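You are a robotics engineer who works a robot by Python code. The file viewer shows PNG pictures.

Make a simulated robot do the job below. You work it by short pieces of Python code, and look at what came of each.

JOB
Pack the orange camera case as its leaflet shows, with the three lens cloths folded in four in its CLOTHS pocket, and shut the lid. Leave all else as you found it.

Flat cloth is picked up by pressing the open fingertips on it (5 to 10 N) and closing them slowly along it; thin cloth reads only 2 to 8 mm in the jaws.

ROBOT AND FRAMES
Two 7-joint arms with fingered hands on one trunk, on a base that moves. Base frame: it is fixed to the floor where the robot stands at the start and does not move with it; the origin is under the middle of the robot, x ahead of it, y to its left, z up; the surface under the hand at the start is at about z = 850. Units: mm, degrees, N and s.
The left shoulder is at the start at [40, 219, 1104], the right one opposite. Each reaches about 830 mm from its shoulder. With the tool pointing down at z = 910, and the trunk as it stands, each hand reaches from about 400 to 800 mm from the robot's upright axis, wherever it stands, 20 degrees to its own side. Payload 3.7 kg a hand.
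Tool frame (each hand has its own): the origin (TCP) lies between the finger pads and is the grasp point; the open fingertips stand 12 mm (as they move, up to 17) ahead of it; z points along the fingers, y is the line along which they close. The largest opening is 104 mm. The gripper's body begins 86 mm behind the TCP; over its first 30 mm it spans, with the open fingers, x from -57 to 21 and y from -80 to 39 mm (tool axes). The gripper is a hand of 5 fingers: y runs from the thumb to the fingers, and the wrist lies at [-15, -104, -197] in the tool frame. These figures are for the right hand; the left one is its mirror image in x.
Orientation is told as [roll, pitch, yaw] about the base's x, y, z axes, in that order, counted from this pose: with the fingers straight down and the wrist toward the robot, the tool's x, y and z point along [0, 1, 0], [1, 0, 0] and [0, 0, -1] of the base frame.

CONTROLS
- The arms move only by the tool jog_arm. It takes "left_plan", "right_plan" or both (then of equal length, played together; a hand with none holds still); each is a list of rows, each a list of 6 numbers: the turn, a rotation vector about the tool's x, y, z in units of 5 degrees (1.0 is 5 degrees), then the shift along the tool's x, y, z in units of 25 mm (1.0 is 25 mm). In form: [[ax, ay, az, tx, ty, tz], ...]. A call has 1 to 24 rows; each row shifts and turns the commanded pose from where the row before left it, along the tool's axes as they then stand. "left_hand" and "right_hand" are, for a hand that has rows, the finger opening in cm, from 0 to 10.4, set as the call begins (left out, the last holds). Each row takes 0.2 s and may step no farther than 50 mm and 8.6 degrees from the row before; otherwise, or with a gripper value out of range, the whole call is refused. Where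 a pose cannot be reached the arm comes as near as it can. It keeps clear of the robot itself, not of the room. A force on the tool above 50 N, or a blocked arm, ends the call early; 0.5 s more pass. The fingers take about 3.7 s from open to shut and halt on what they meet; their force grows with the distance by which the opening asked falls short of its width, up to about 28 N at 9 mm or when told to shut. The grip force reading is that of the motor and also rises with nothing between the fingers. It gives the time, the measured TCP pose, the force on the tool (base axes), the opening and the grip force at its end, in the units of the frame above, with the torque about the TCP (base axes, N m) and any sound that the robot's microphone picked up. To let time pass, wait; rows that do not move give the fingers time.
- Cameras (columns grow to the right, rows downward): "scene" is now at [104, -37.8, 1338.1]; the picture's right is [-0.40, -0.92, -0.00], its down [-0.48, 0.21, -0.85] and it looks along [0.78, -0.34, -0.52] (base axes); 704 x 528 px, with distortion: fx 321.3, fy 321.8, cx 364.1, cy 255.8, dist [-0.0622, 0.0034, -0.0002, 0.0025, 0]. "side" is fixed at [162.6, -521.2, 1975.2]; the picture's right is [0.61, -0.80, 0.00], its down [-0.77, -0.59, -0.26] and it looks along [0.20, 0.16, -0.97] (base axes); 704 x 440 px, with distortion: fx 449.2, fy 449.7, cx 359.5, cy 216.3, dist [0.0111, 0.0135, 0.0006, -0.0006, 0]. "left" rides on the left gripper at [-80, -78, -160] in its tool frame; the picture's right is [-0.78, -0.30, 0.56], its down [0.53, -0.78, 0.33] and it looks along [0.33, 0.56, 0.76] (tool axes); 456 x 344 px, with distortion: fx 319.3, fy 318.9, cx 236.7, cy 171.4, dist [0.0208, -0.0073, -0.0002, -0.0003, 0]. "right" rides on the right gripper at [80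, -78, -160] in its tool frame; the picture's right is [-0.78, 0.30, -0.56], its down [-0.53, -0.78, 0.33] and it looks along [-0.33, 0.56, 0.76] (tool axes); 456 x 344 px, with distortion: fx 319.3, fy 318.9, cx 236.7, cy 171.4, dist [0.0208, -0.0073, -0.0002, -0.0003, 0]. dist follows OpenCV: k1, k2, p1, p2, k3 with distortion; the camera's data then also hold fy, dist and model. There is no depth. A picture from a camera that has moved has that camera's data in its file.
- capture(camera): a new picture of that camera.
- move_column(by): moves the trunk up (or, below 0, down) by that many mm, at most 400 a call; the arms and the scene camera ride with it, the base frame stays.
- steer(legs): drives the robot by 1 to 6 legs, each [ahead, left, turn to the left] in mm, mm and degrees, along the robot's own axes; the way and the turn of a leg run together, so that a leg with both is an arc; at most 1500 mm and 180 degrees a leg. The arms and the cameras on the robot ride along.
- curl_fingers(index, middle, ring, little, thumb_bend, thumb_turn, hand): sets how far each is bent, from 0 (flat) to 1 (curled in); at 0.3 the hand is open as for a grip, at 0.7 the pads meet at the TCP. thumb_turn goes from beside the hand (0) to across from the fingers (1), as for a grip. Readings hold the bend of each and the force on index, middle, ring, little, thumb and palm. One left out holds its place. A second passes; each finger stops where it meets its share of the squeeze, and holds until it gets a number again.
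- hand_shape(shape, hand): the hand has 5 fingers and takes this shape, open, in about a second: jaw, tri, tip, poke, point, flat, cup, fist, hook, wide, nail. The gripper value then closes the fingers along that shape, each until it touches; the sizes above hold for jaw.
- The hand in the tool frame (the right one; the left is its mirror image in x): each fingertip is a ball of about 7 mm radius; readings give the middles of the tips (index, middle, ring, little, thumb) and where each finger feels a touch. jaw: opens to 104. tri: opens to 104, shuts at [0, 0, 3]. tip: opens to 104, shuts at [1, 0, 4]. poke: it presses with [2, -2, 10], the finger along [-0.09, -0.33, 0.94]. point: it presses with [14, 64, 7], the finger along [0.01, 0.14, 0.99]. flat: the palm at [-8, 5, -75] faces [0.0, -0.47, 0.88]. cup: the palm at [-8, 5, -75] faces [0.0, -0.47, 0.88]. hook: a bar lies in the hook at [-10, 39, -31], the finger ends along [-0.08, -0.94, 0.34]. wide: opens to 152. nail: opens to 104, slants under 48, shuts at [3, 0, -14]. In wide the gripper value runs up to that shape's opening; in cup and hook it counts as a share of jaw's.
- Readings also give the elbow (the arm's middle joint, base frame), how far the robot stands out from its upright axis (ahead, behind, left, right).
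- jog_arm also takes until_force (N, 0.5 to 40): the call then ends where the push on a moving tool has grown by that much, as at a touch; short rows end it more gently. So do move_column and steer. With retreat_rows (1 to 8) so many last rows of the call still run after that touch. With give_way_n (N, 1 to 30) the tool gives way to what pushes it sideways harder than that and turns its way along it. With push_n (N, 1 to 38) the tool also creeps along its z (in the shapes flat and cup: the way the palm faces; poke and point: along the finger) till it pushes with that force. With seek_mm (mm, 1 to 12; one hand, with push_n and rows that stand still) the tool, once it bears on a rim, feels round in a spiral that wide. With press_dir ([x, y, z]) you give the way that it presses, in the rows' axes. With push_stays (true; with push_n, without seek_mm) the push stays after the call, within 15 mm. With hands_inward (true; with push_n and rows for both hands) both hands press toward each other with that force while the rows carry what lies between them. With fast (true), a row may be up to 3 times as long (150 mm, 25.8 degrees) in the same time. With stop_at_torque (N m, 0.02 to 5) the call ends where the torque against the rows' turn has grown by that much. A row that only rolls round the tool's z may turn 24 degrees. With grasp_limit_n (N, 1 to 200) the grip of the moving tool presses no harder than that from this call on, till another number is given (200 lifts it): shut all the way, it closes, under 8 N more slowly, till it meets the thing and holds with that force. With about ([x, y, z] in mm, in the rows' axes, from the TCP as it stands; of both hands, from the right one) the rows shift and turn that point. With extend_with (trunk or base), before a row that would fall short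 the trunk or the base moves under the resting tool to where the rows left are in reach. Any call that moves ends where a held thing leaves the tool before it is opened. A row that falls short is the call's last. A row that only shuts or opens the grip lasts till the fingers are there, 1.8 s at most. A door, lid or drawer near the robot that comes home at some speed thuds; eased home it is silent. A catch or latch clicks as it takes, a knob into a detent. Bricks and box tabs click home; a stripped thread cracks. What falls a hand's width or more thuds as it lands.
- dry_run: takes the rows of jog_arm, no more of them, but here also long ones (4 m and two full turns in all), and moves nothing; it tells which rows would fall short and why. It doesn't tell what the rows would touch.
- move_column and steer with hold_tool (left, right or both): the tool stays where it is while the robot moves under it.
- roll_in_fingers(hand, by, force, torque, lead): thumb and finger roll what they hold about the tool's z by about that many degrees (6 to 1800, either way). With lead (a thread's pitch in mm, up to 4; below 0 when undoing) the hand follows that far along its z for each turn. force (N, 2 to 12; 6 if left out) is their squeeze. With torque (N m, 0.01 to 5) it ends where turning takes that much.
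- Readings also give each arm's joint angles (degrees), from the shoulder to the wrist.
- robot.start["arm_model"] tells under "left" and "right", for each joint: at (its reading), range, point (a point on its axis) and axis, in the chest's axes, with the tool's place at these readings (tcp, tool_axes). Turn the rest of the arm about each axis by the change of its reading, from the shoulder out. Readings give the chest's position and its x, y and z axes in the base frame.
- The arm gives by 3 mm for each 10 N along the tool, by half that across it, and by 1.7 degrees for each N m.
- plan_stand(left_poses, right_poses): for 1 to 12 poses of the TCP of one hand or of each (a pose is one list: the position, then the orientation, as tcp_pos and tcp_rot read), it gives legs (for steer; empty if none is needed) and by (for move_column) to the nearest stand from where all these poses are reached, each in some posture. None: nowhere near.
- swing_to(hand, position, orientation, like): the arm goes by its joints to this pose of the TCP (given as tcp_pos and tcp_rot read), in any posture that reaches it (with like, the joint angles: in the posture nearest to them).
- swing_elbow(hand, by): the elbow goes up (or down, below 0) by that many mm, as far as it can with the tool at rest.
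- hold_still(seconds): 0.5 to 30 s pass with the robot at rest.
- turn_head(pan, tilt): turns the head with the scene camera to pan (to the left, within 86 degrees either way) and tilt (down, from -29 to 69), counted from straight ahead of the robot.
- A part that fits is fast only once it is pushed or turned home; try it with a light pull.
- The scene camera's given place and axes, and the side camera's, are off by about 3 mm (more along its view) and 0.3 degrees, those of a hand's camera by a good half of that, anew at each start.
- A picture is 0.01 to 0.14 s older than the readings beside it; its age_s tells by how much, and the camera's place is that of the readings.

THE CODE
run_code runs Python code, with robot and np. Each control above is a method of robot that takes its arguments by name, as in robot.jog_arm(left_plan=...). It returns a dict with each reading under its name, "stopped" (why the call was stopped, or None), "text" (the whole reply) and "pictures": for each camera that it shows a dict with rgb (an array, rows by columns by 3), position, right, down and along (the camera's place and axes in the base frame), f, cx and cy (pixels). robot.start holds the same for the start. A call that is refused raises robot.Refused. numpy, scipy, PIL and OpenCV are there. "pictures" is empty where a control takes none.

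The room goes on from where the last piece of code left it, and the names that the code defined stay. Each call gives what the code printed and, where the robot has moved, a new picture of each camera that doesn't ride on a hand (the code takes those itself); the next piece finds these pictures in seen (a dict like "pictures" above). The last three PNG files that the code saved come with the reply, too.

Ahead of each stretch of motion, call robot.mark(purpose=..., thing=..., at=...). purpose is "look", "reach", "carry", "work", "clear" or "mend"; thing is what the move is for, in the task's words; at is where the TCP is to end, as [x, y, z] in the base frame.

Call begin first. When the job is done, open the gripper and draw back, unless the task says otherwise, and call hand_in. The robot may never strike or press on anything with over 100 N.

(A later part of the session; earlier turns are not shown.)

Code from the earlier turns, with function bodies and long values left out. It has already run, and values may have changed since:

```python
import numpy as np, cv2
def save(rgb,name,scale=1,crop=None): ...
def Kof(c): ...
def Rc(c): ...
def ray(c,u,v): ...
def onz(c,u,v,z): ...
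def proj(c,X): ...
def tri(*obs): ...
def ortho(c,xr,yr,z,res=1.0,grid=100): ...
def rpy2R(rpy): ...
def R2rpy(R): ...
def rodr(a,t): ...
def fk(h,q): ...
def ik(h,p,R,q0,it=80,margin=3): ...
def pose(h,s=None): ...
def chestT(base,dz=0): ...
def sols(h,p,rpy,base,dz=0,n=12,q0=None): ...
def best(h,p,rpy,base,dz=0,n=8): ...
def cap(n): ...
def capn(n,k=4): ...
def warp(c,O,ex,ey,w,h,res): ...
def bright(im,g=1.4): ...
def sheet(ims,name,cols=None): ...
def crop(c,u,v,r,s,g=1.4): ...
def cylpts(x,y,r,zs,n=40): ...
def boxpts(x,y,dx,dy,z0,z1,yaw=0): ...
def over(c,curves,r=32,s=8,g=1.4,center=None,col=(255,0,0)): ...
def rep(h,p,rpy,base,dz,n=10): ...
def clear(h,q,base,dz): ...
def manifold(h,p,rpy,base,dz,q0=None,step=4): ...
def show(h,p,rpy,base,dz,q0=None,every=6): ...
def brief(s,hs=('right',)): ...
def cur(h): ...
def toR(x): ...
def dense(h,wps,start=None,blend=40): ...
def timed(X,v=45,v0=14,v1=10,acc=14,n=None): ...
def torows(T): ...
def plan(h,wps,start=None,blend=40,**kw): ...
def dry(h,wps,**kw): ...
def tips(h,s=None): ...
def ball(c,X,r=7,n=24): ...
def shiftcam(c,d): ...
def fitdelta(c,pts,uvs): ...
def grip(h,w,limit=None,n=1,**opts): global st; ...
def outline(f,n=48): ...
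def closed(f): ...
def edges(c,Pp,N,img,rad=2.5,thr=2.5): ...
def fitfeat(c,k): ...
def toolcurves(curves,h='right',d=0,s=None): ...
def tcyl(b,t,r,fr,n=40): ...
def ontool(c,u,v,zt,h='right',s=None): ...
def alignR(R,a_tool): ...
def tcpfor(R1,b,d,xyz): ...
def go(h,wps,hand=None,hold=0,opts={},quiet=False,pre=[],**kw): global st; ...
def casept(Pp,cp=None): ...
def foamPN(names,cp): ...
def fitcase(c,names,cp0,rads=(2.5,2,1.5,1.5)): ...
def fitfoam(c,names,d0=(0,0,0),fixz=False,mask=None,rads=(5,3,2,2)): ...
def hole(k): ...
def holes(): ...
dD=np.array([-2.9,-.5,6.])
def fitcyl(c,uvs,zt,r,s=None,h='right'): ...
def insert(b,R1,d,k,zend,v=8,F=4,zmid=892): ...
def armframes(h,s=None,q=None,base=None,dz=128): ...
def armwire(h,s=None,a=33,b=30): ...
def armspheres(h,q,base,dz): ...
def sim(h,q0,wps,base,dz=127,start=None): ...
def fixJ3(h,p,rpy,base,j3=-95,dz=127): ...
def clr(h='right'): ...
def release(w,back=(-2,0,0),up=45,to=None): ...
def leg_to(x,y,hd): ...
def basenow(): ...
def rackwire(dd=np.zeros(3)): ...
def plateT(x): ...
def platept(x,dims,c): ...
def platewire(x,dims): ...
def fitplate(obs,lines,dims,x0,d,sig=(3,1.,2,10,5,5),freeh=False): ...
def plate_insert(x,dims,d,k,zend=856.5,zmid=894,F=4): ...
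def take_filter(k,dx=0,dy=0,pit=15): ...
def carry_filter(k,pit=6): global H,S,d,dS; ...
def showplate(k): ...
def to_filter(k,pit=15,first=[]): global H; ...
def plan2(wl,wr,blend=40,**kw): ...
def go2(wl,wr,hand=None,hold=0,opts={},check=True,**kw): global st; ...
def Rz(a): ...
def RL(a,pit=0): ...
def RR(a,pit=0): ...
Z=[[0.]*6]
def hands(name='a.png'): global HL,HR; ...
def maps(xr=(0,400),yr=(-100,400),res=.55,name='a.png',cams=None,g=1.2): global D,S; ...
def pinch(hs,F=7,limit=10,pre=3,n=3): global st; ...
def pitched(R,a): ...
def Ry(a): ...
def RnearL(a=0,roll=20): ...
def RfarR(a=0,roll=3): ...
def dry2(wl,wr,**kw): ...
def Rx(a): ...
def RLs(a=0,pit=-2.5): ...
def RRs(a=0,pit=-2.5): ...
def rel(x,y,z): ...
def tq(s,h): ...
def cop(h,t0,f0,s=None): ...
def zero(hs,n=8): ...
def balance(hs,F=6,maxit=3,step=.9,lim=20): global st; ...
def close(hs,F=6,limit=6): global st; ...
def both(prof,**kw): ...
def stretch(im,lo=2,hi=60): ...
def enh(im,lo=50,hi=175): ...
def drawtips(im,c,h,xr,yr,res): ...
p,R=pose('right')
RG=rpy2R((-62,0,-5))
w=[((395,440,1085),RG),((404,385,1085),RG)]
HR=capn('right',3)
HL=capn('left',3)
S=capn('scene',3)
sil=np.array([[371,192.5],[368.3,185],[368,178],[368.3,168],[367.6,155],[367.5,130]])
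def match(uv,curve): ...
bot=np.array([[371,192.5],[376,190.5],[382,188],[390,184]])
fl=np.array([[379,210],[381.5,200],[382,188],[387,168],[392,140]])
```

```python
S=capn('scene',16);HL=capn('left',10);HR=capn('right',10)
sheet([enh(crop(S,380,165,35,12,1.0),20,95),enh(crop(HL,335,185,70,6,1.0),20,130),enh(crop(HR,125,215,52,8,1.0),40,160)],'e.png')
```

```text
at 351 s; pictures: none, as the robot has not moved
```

View /workdir/runs/start0/e.png

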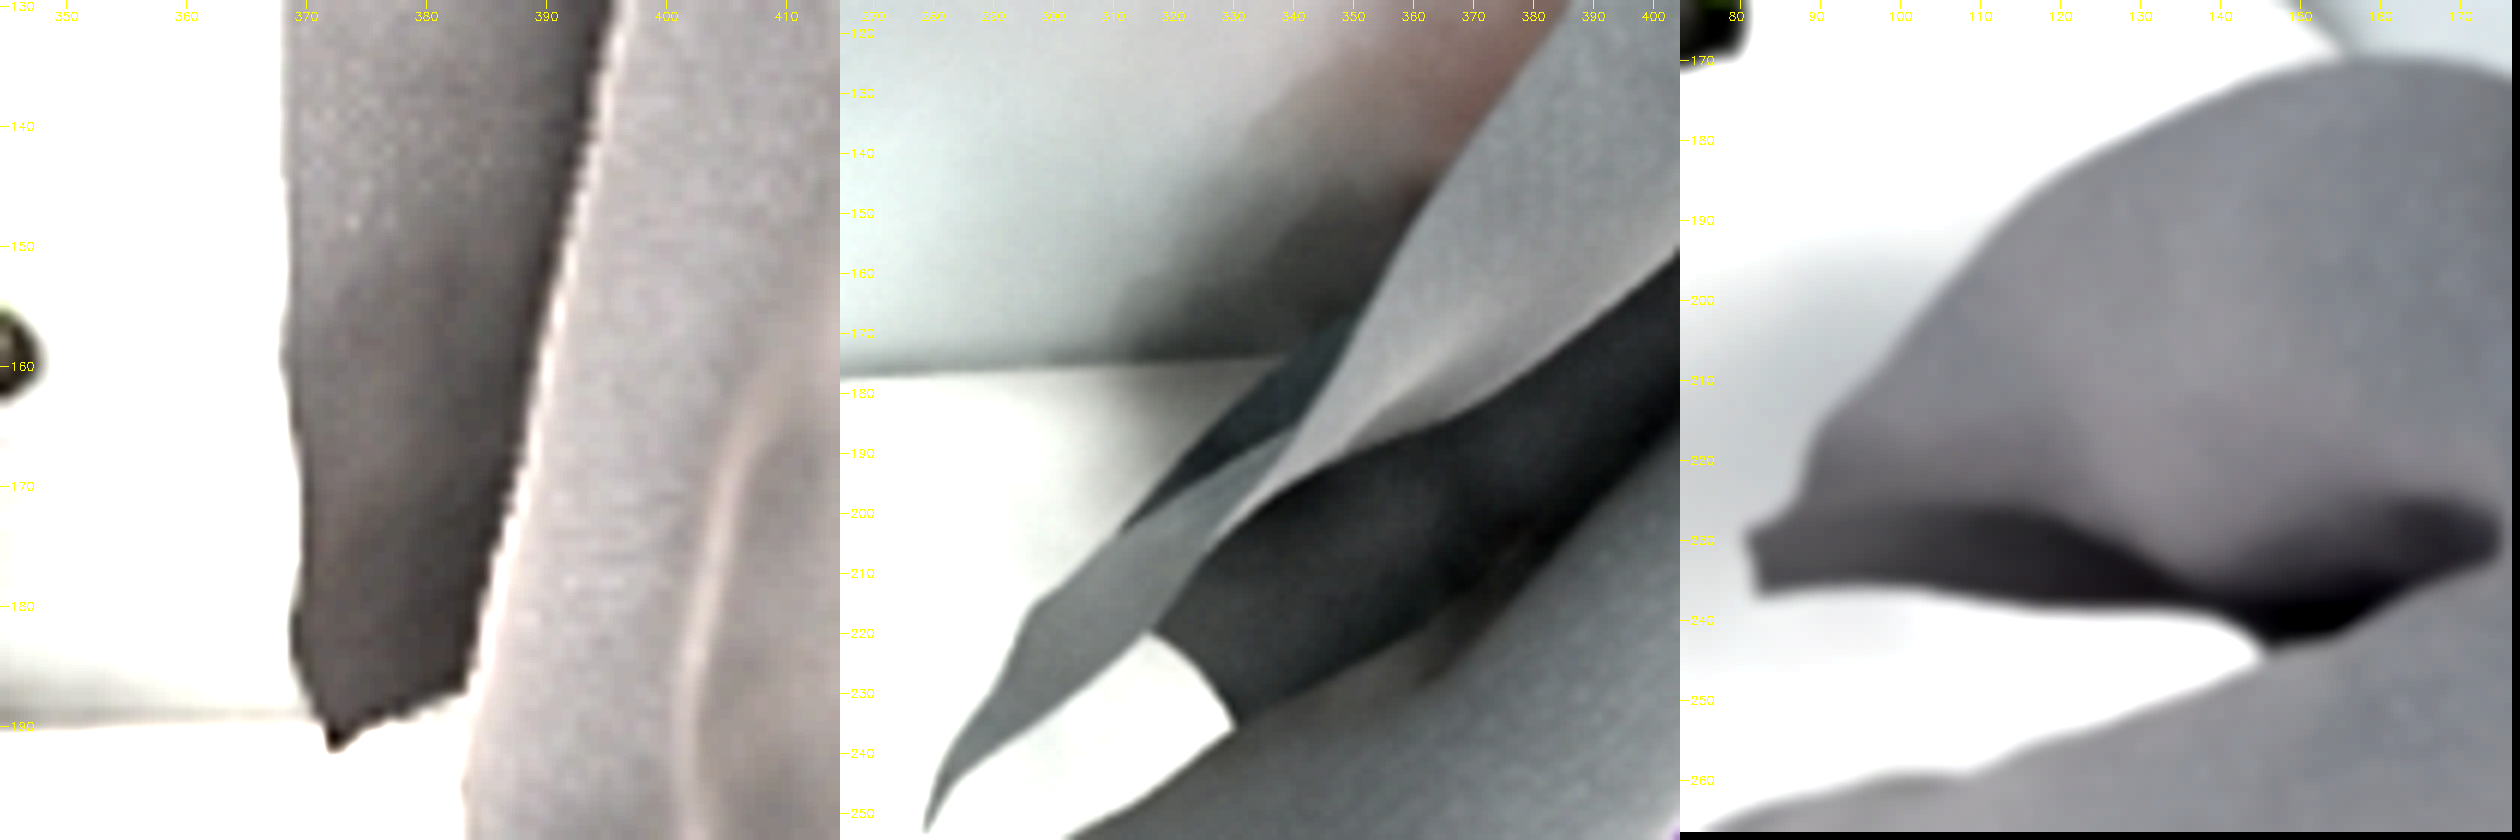

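```python
go('left',[((403.5,345,1074),RG),((403.5,319.5,1062),RG)],hand=3.2,v=14,v1=5,blend=15)
print(tips('left'))
HR=capn('right',3);HL=capn('left',3);S=capn('scene',3)
sheet([enh(crop(HL,270,220,80,4,1.0),10,170),enh(crop(S,375,175,40,8,1.0),10,140),enh(crop(HR,100,220,80,4,1.0),20,190)],'a.png')
```

```text
t 352.7 stopped: None base [-115.4, 338.0, -0.0] chest [-112.4, 338.9, 1232.1]
  left [403.4, 318.7, 1062.3] [-62.2, 0.1, -4.9] F [0.1, 0.0, 0.1] open 32.0 grip 0.2 
    q [65.7, 41.7, -75.3, 105.6, 58.0, -25.6, 87.7] el [153.1, 755.1, 1134.9] ff [0.1, 0.0, 0.0, 0.1, 0.0, 0.1]
   ["left joints allow a turn about the tool's z of: [320.0, -160.0]"]
   err [-0.1 -0.8  0.3] 6 rows
[[ 426.   310.7 1066.4]
 [ 426.5  318.3 1051. ]
 [ 428.1  329.2 1037.3]
 [ 432.4  347.2 1030.4]
 [ 379.5  318.2 1060.7]]
at 353 s; pictures: scene, side, a.png
```

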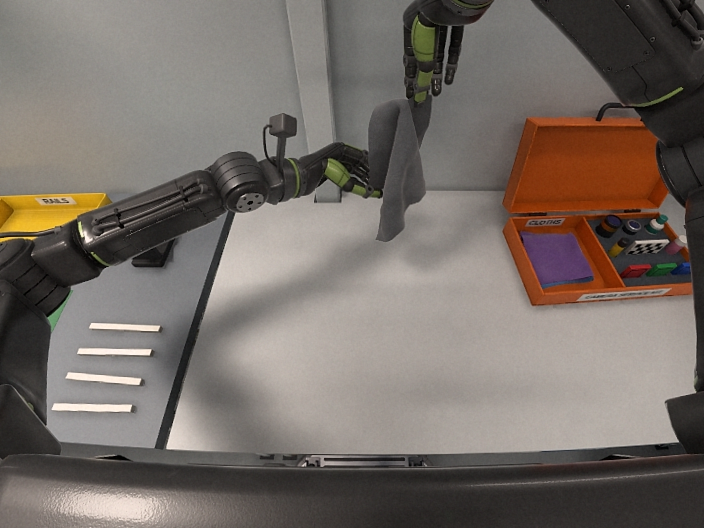

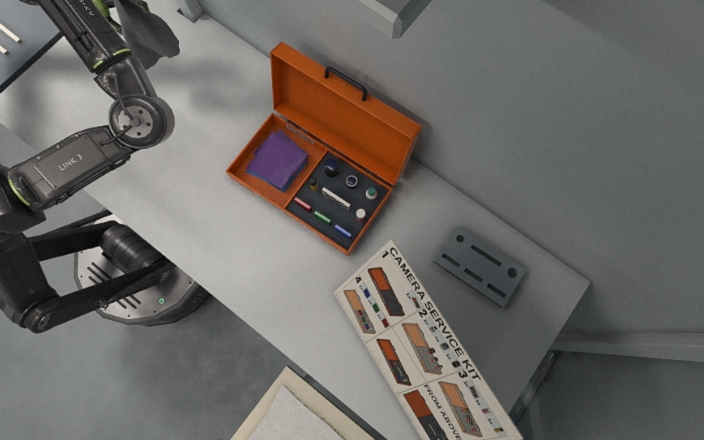

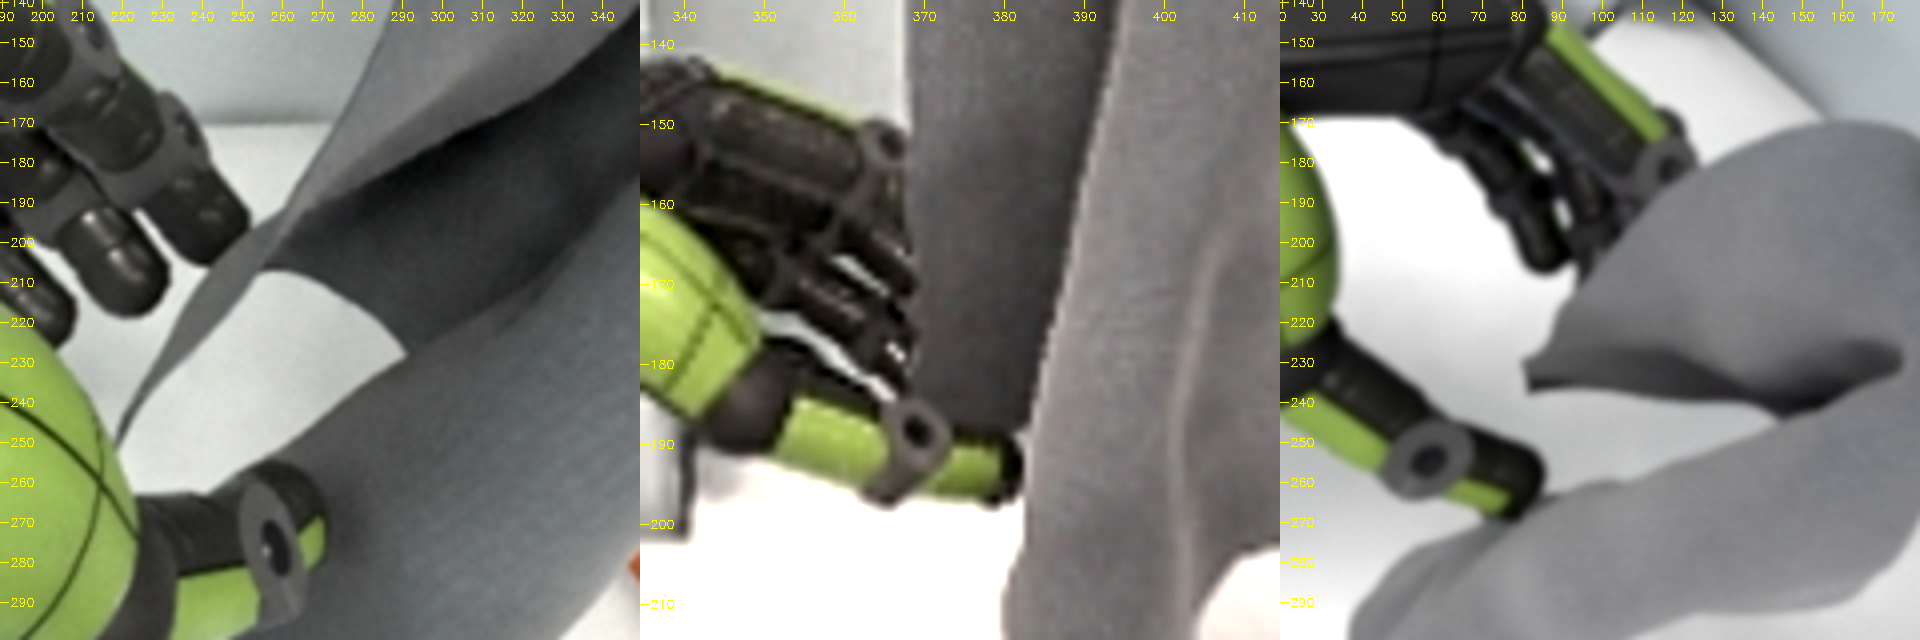

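```python
p,R=pose('left');d=R.T@np.array([0,0,6.])/25
robot.mark(purpose='work',thing='grey lens cloth (second corner)',at=[403,319,1068])
st=robot.jog_arm(left_plan=[[0,0,0,*d]]+Z*8,left_hand=0,grasp_limit_n=5)
if st['left_grasp_force']<3: st=robot.hold_still(seconds=.8)
brief(st,('left','right'));print(st['left_fingertips'])
HR=capn('right',3);HL=capn('left',3);S=capn('scene',3)
sheet([enh(crop(HL,270,220,80,4,1.0),10,170),enh(crop(S,375,175,40,8,1.0),10,140),enh(crop(HR,100,220,80,4,1.0),20,190)],'a.png')
```

```text
t 355.0 stopped: None base [-115.4, 338.0, -0.0] chest [-112.3, 338.8, 1232.1]
  left [403.7, 318.8, 1067.9] [-62.2, 0.1, -4.9] F [0.3, -0.3, 0.0] open 0.0 grip 5.2 
    q [66.3, 41.8, -75.1, 105.8, 58.6, -26.1, 87.7] el [153.9, 754.9, 1137.1] ff [0.0, 0.0, 0.0, 0.1, 0.1, 0.0]
  right [409.6, 264.7, 1214.9] [0.1, 0.1, 10.0] F [0.2, 0.0, 0.6] open 0.0 grip 6.2 
    q [93.5, 25.8, -59.8, 96.4, 64.3, -100.6, 51.4] el [216.0, -3.1, 1261.1] ff [0.0, 0.0, 0.0, 0.1, 0.1, 0.1]
   ["left joints allow a turn about the tool's z of: [320.0, -160.0]"]
[[-6.7, 4.3, 4.8], [12.2, 0.1, 4.8], [28.7, -0.1, -0.7], [41.2, 2.1, -12.9], [-0.2, -8.4, 4.8]]
at 355 s; pictures: scene, side, a.png
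```

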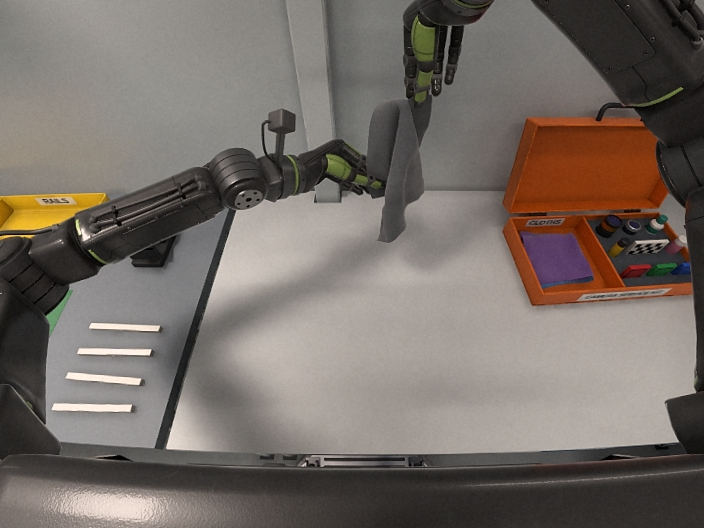

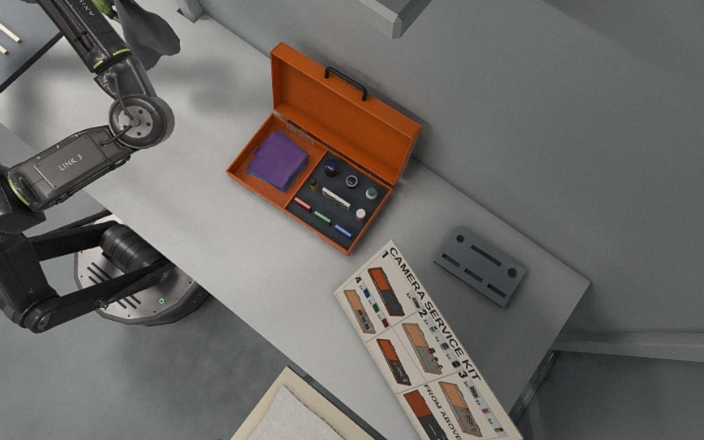

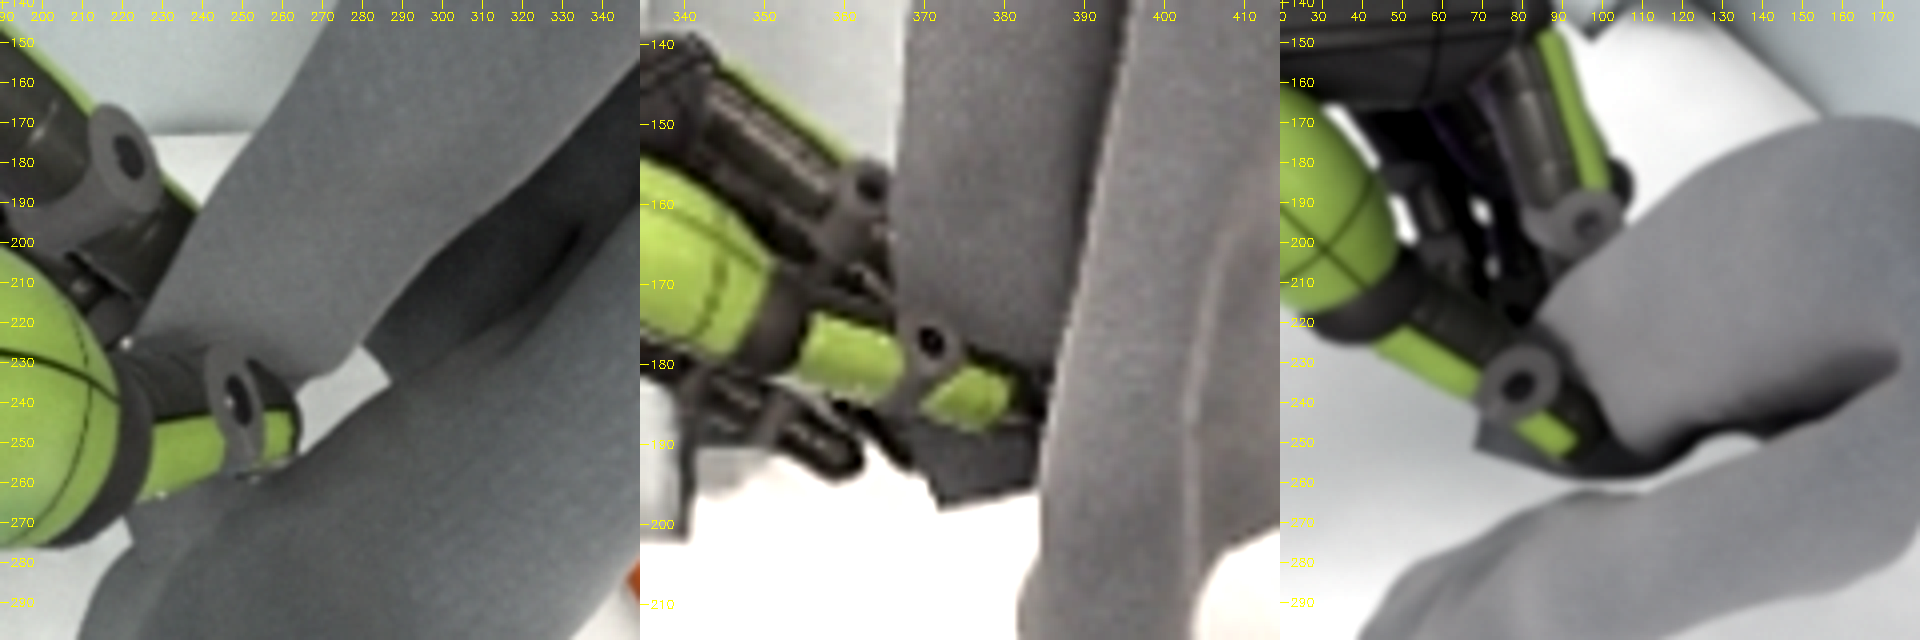

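```python
robot.mark(purpose='work',thing='grey lens cloth (spread)',at=[385,402,1150])
wl=[((398,365,1090),rpy2R((-45,0,-6))),((385,402,1150),rpy2R((-12,0,-8)))]
wr=[((400,245,1190),rpy2R((3,0,9))),((385,214,1150),rpy2R((8,0,8)))]
go2(wl,wr,v=16,v0=5)
print(st['left_fingertips'],st['right_fingertips'])
hands('a.png');S=capn('scene',4);D=capn('side',4)
sheet([enh(crop(S,380,200,100,4,1.0),20,190),enh(crop(D,140,70,100,4,1.0),20,200)],'b.png')
```

```text
t 360.0 stopped: None base [-115.4, 338.0, -0.0] chest [-112.6, 338.3, 1231.8]
  left [385.2, 401.8, 1150.8] [-12.0, 0.2, -7.9] F [-0.1, 0.0, 0.1] open 0.0 grip 5.3 
    q [102.0, 38.3, -83.9, 108.7, 74.3, -74.0, 69.7] el [178.1, 739.0, 1289.0] ff [0.0, 0.0, 0.0, 0.0, 0.0, 0.0]
  right [385.8, 214.9, 1150.0] [8.0, -0.3, 8.0] F [0.3, -0.3, 0.5] open 0.0 grip 6.0 
    q [80.3, 40.5, -55.3, 111.2, 64.6, -92.4, 55.9] el [174.9, -74.0, 1201.1] ff [0.1, 0.0, 0.0, 0.0, 0.0, 0.0]
   ["left joints allow a turn about the tool's z of: [150.0, -150.0]", "right joints allow a turn about the tool's z of: [150.0, -150.0]"]
   err [array([ 0.2, -0.2,  0.8]), array([0.8, 0.9, 0. ])] 19 rows
[[-6.7, 4.3, 4.8], [11.3, 0.3, 5.6], [28.7, -0.1, -0.7], [41.2, 2.1, -12.9], [-0.2, -8.4, 4.8]] [[6.5, 4.1, 4.5], [-11.6, 3.9, 5.4], [-27.3, 0.6, 1.3], [-43.4, 1.0, -12.4], [0.8, -8.6, 4.3]]
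at 361 s; pictures: scene, side, a.png, b.png
```

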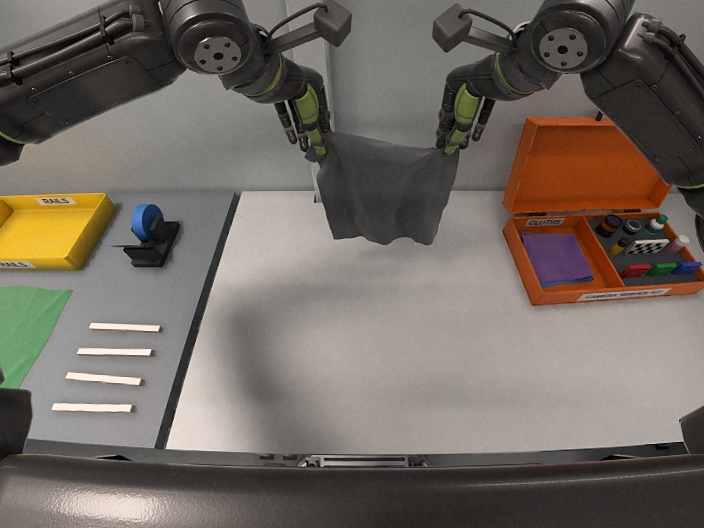

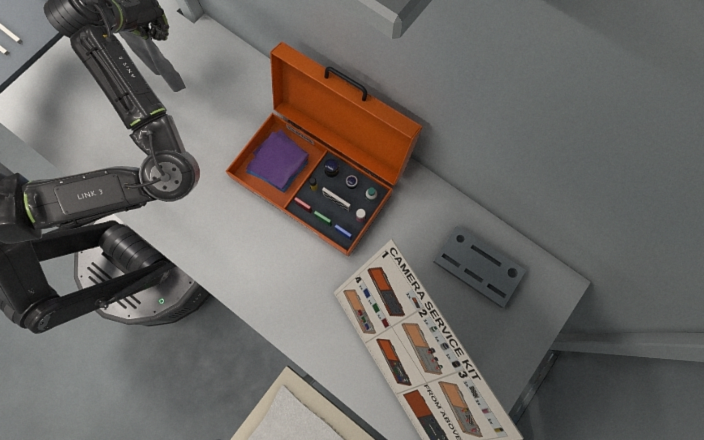

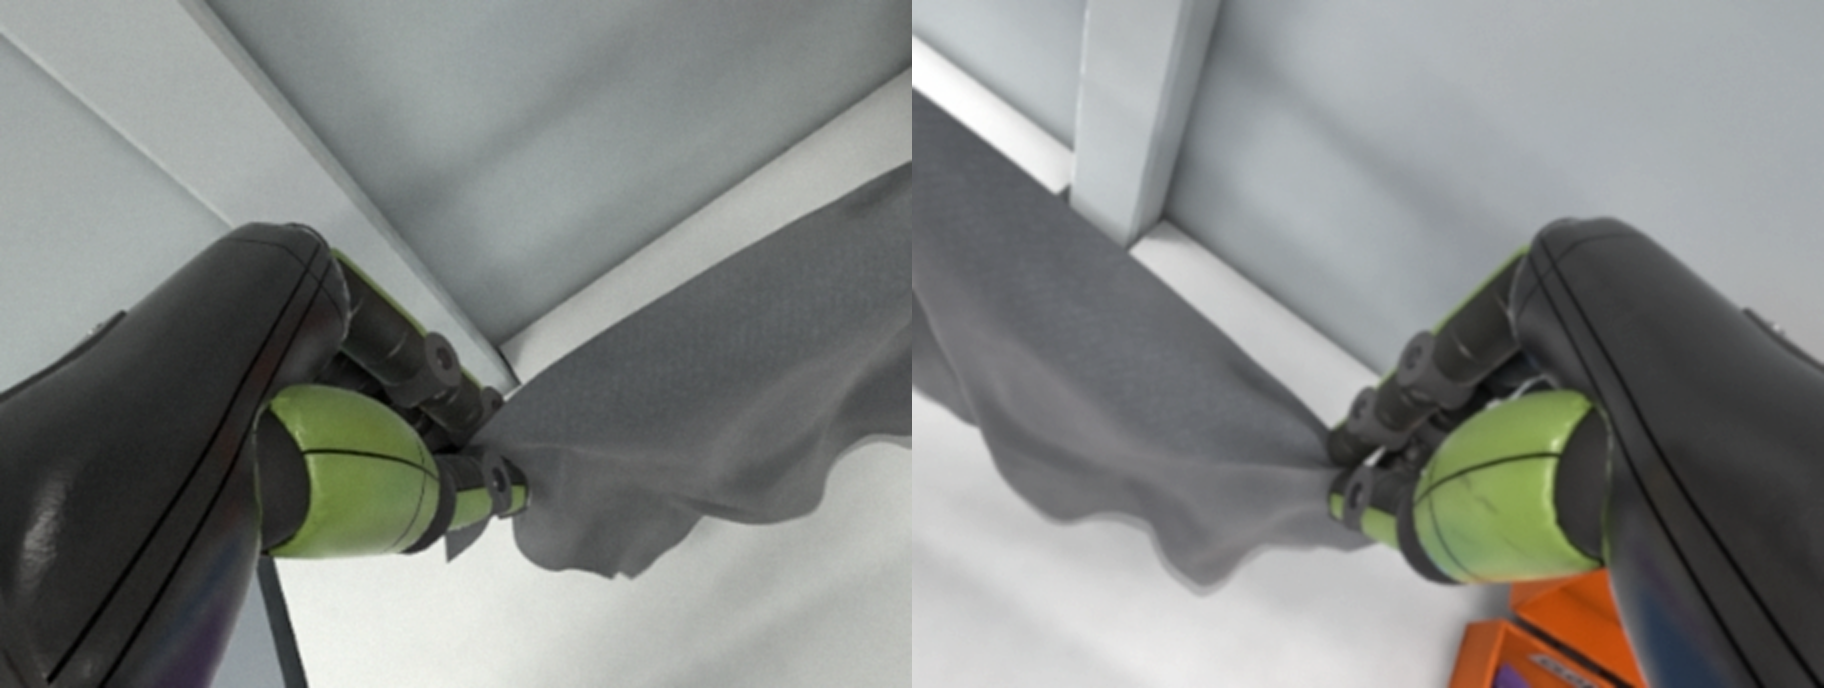

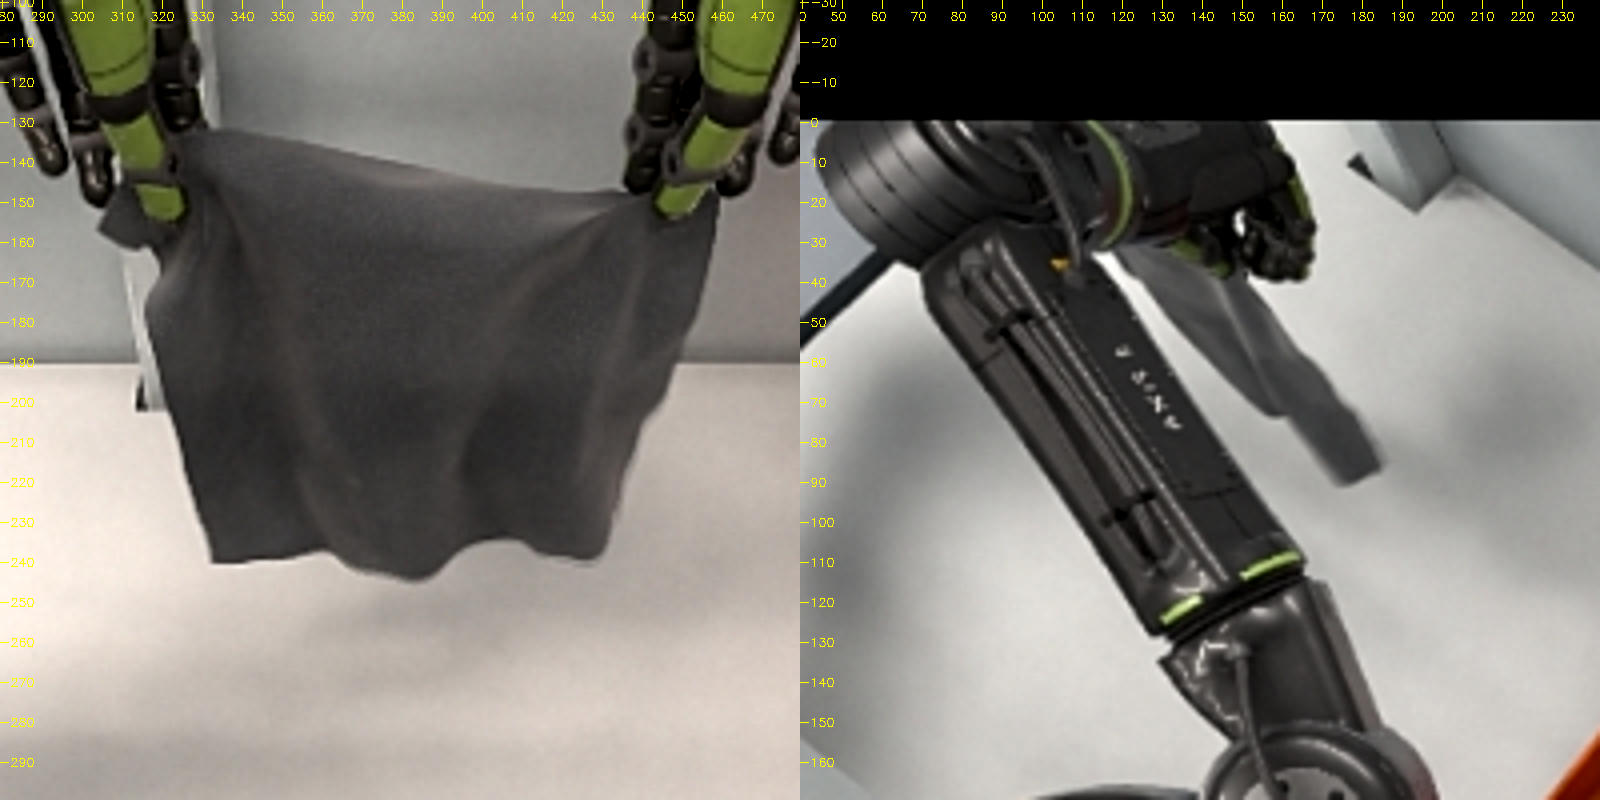

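```python
Dc=shiftcam(D,dD)
print('BL',tri((S,332.5,240),(HL,307,289)),tri((S,332.5,240),(HL,316,289)))
print('BR',tri((S,429,239),(Dc,175.5,91)),tri((S,433,228),(Dc,185,86)))
robot.mark(purpose='work',thing='grey lens cloth (first fold)',at=[305,385,958])
RLg=rpy2R((-10,0,-8));RRg=rpy2R((8,0,8))
prof=[(470,1112),(497,1088),(480,1066),(430,1035),(360,988),(308,958)]
wl=[((x,386,z+3),RLg) for x,z in prof];wr=[((x,188,z-3),RRg) for x,z in prof]
dry2(wl,wr,v=20,blend=22)
go2(wl[:2],wr[:2],v=18,blend=22)
print(st['left_fingertips'],st['right_fingertips'])
S=capn('scene',4);D=capn('side',4)
sheet([enh(crop(S,385,170,100,4,1.0),20,190),enh(crop(D,170,70,100,4,1.0),20,200)],'b.png')
```

```text
BL (array([384.3, 406.5, 928.4]), [4.5, 4.5]) (array([377.6, 401.1, 936.6]), [0.2, 0.2])
BR (array([357.7, 214.4, 959.4]), [3.6, 3.6]) (array([382.5, 203.9, 961.6]), [4.0, 4.0])
19 every row is in reach
left fingertips at the last pose, as now bent (base frame): [[311.0, 378.0, 956.0], [310.0, 396.0, 953.0], [312.0, 414.0, 955.0], [317.0, 429.0, 966.0], [300.0, 387.0, 955.0]]
right fingertips at the last pose, as now bent (base frame): [[310.0, 196.0, 952.0], [313.0, 178.0, 948.0], [311.0, 161.0, 950.0], [314.0, 144.0, 961.0], [298.0, 187.0, 951.0]]
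t 363.8 stopped: None base [-115.4, 338.0, -0.0] chest [-112.0, 337.7, 1231.7]
  left [496.1, 385.7, 1090.9] [-10.2, -0.1, -8.1] F [0.2, -0.4, 0.4] open 0.0 grip 4.8 
    q [94.8, 26.3, -87.7, 82.2, 70.4, -63.8, 55.9] el [215.1, 681.2, 1257.8] ff [0.0, 0.1, 0.0, 0.1, 0.0, 0.0]
  right [496.4, 187.5, 1085.0] [8.0, 0.1, 8.1] F [0.1, 0.0, 0.3] open 0.0 grip 5.7 
    q [76.2, 35.3, -59.1, 86.1, 59.9, -77.2, 38.5] el [188.0, -49.0, 1177.9] ff [0.0, 0.0, 0.0, 0.1, 0.0, 0.1]
   ["left joints allow a turn about the tool's z of: [90.0, -90.0]", "right joints allow a turn about the tool's z of: [110.0, -90.0]"]
   err [array([-0.9, -0.3, -0.1]), array([-0.6, -0.5,  0. ])] 8 rows
[[-6.7, 4.3, 4.8], [11.2, 0.1, 4.4], [28.7, -0.1, -0.7], [41.2, 2.1, -12.9], [-0.2, -8.4, 4.8]] [[6.5, 4.1, 4.5], [-11.6, 3.9, 5.4], [-27.3, 0.6, 1.3], [-43.4, 1.0, -12.4], [0.8, -8.6, 4.3]]
at 364 s; pictures: scene, side, b.png
```

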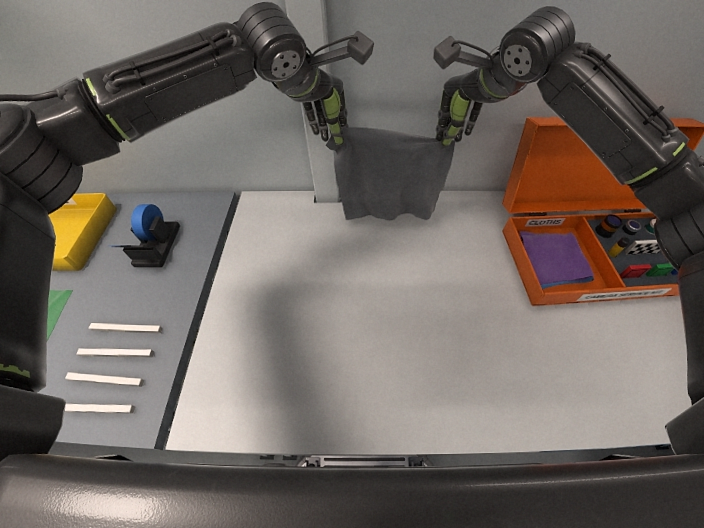

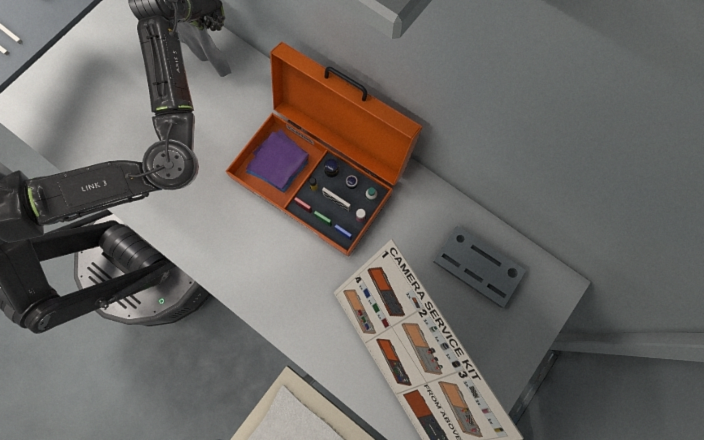

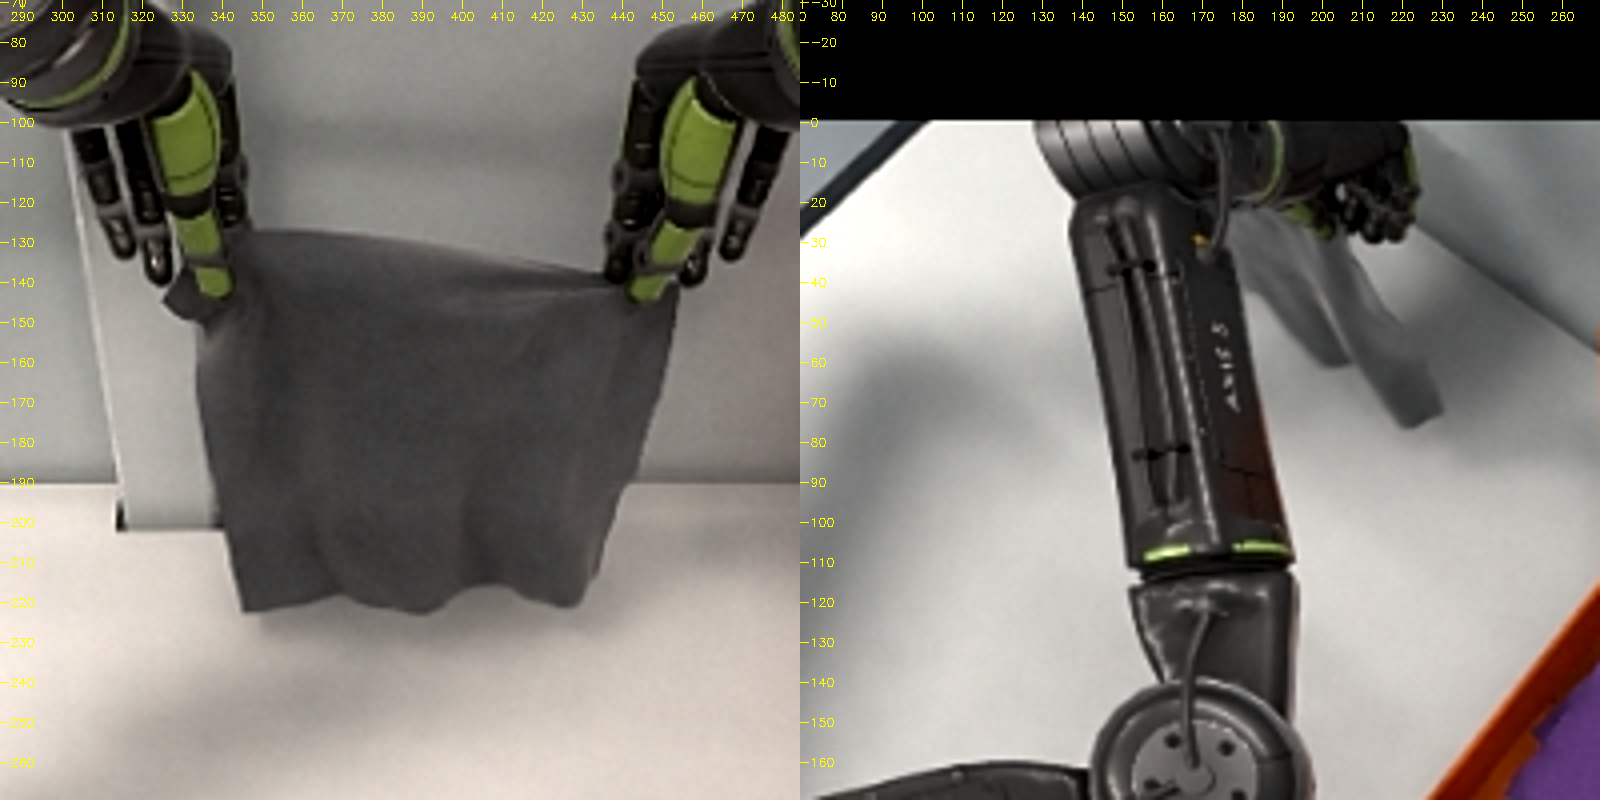

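```python
prof=[(488,1064),(436,1032),(366,985),(308,955)]
wl=[((x,387,z+3),RLg) for x,z in prof];wr=[((x,186,z-3),RRg) for x,z in prof]
go2(wl,wr,v=18,blend=22)
print(st['left_fingertips'],st['right_fingertips'])
hands('a.png');maps((250,560),(100,470),.45,'b.png')
```

```text
t 369.2 stopped: None base [-115.4, 338.0, -0.0] chest [-113.3, 338.0, 1231.7]
  left [309.2, 388.1, 957.2] [-9.7, 0.0, -8.1] F [0.0, -0.7, 0.2] open 0.0 grip 5.3 
    q [80.4, 38.6, -97.0, 125.3, 39.2, -71.2, 91.3] el [178.8, 739.7, 1185.9] ff [0.0, 0.0, 0.0, 0.0, 0.1, 0.1]
  right [308.1, 186.4, 951.9] [7.9, 0.0, 8.1] F [0.2, 0.6, 0.5] open 0.0 grip 6.2 
    q [50.4, 55.5, -63.7, 129.6, 39.6, -73.0, 64.8] el [80.1, -132.0, 1115.0] ff [0.1, 0.1, 0.0, 0.0, 0.0, 0.0]
   ["left joints allow a turn about the tool's z of: [50.0, -100.0]", "right joints allow a turn about the tool's z of: [100.0, -230.0]"]
   err [array([ 1.2,  1.1, -0.8]), array([ 0.1,  0.4, -0.1])] 14 rows
[[-6.7, 4.3, 4.8], [10.8, 0.5, 4.3], [28.7, -0.1, -0.7], [41.2, 2.1, -12.9], [-0.2, -8.4, 4.8]] [[6.5, 4.1, 4.5], [-11.6, 3.9, 5.4], [-27.3, 0.6, 1.3], [-43.4, 1.0, -12.4], [0.8, -8.6, 4.3]]
at 369 s; pictures: scene, side, a.png, b.png
```

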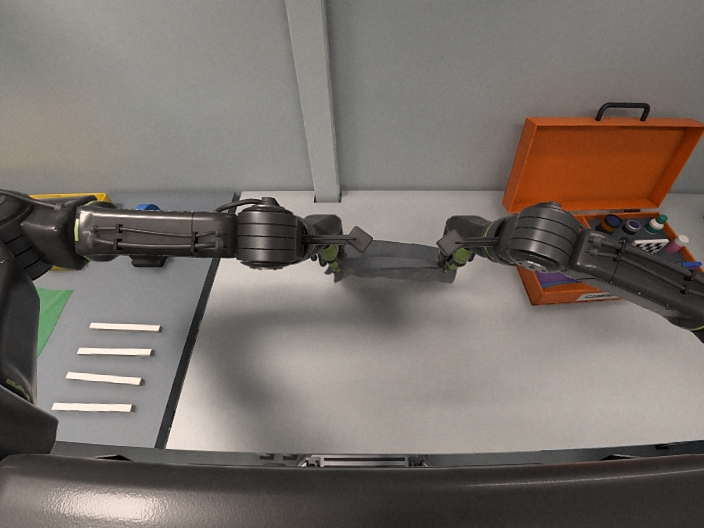

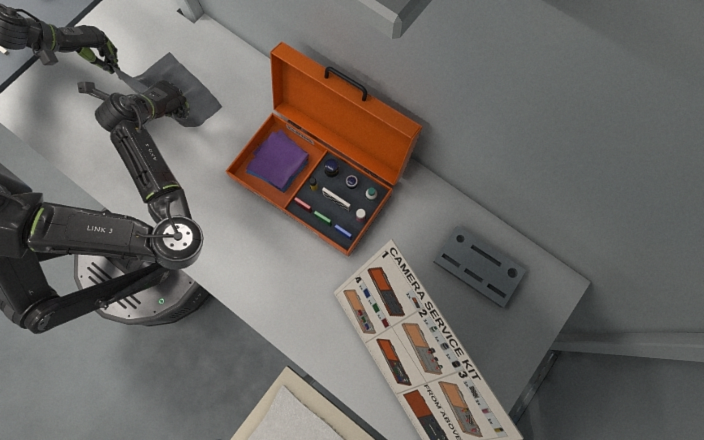

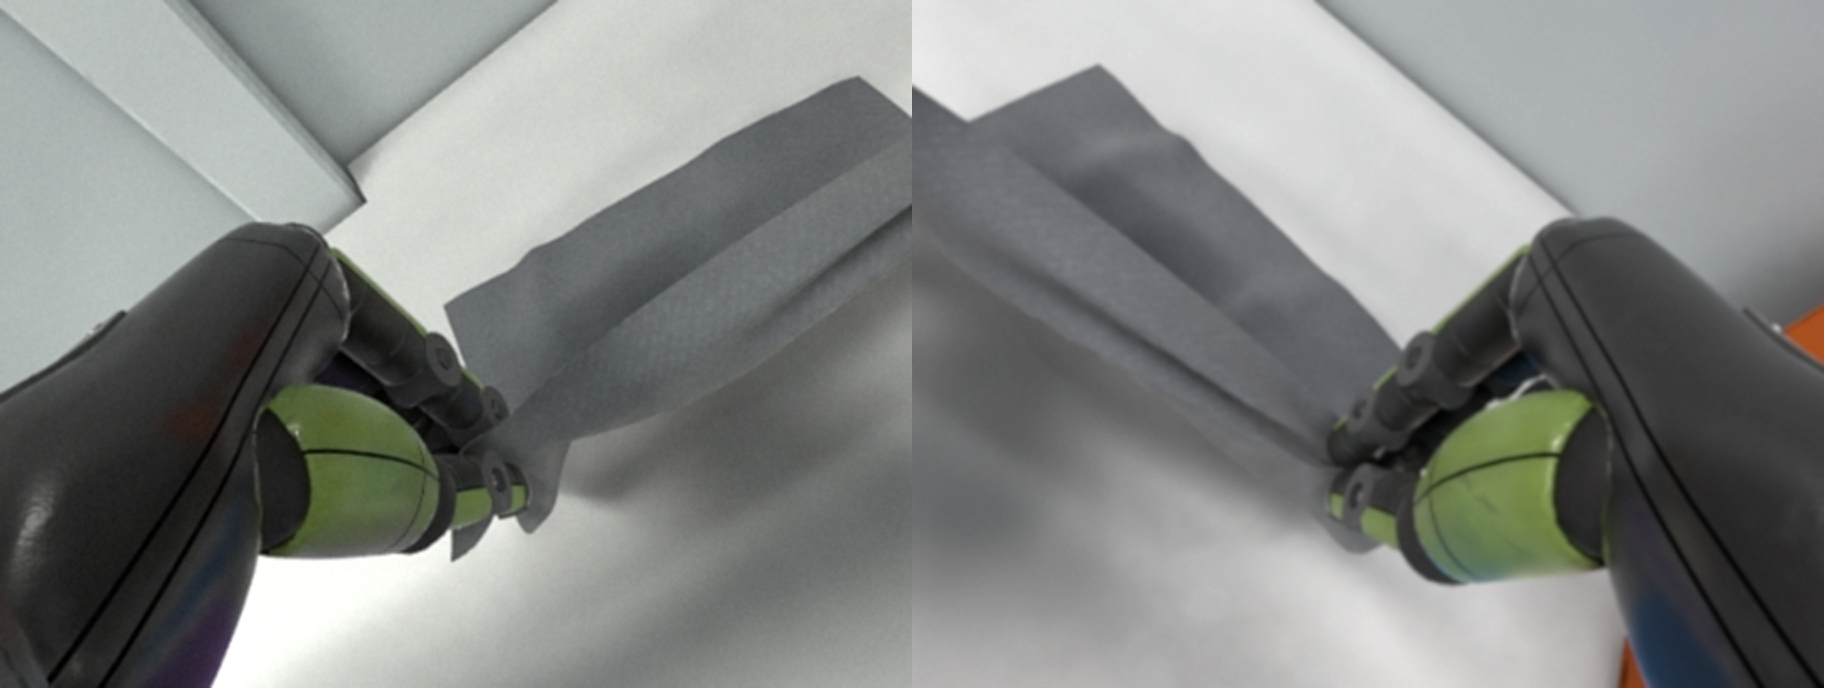

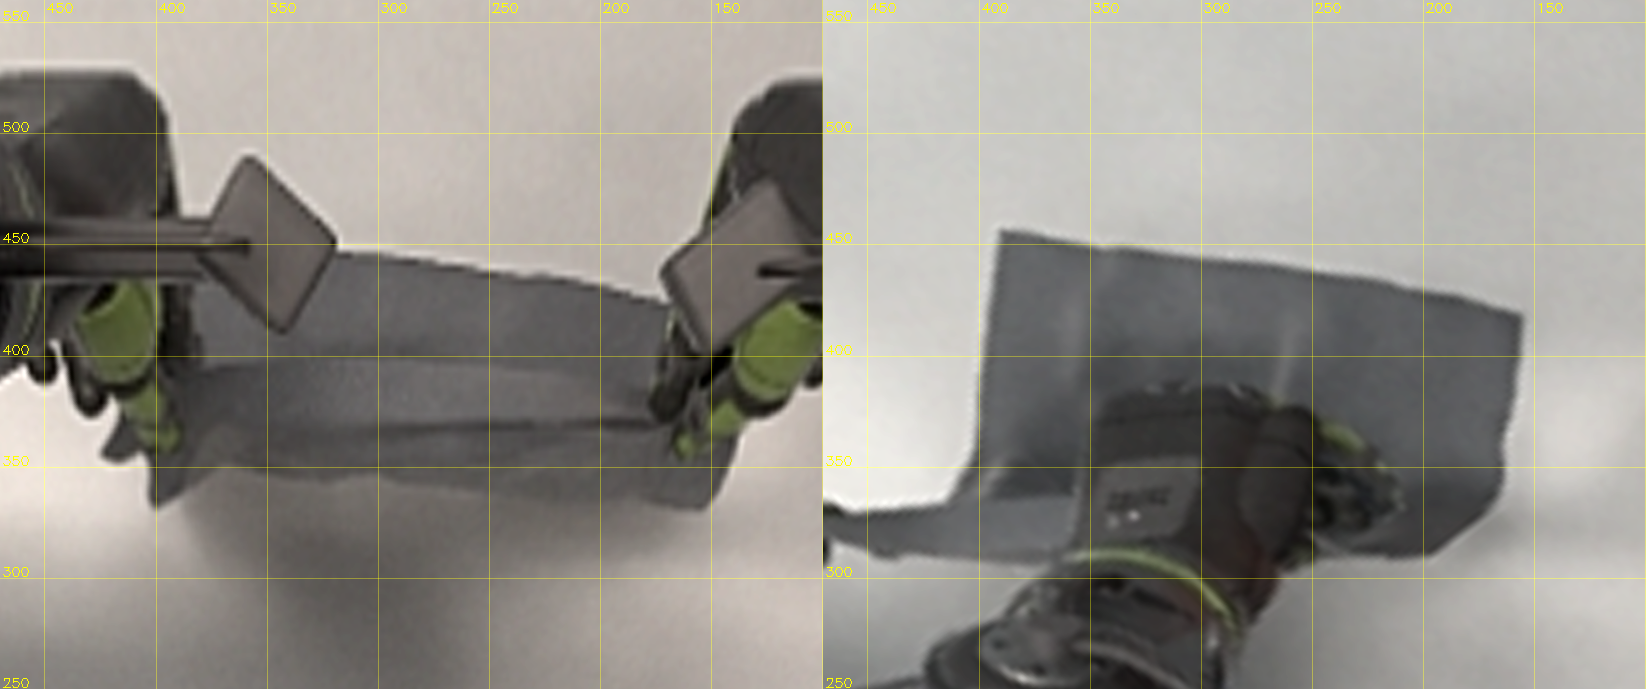

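```python
print('L cam',onz(HL,222,152.3,851.5),onz(HL,429,38,851.5))
print('R cam',onz(HR,93,32,849.5))
Dc=shiftcam(D,dD);print('side',onz(Dc,169,52,851),onz(Dc,222,106,851))
sheet([enh(ortho(c,(280,480),(130,430),z,.35,20),20,200) for c,z in ((HL,851.5),(HR,849.5))],'d.png')
```

```text
L cam [457.2 393.  851.5] [420.1 159.5 851.5]
R cam [454.1 384.3 849.5]
side [455.6 389.2 851. ] [419.3 155.5 851. ]
at 369 s; pictures: d.png
```

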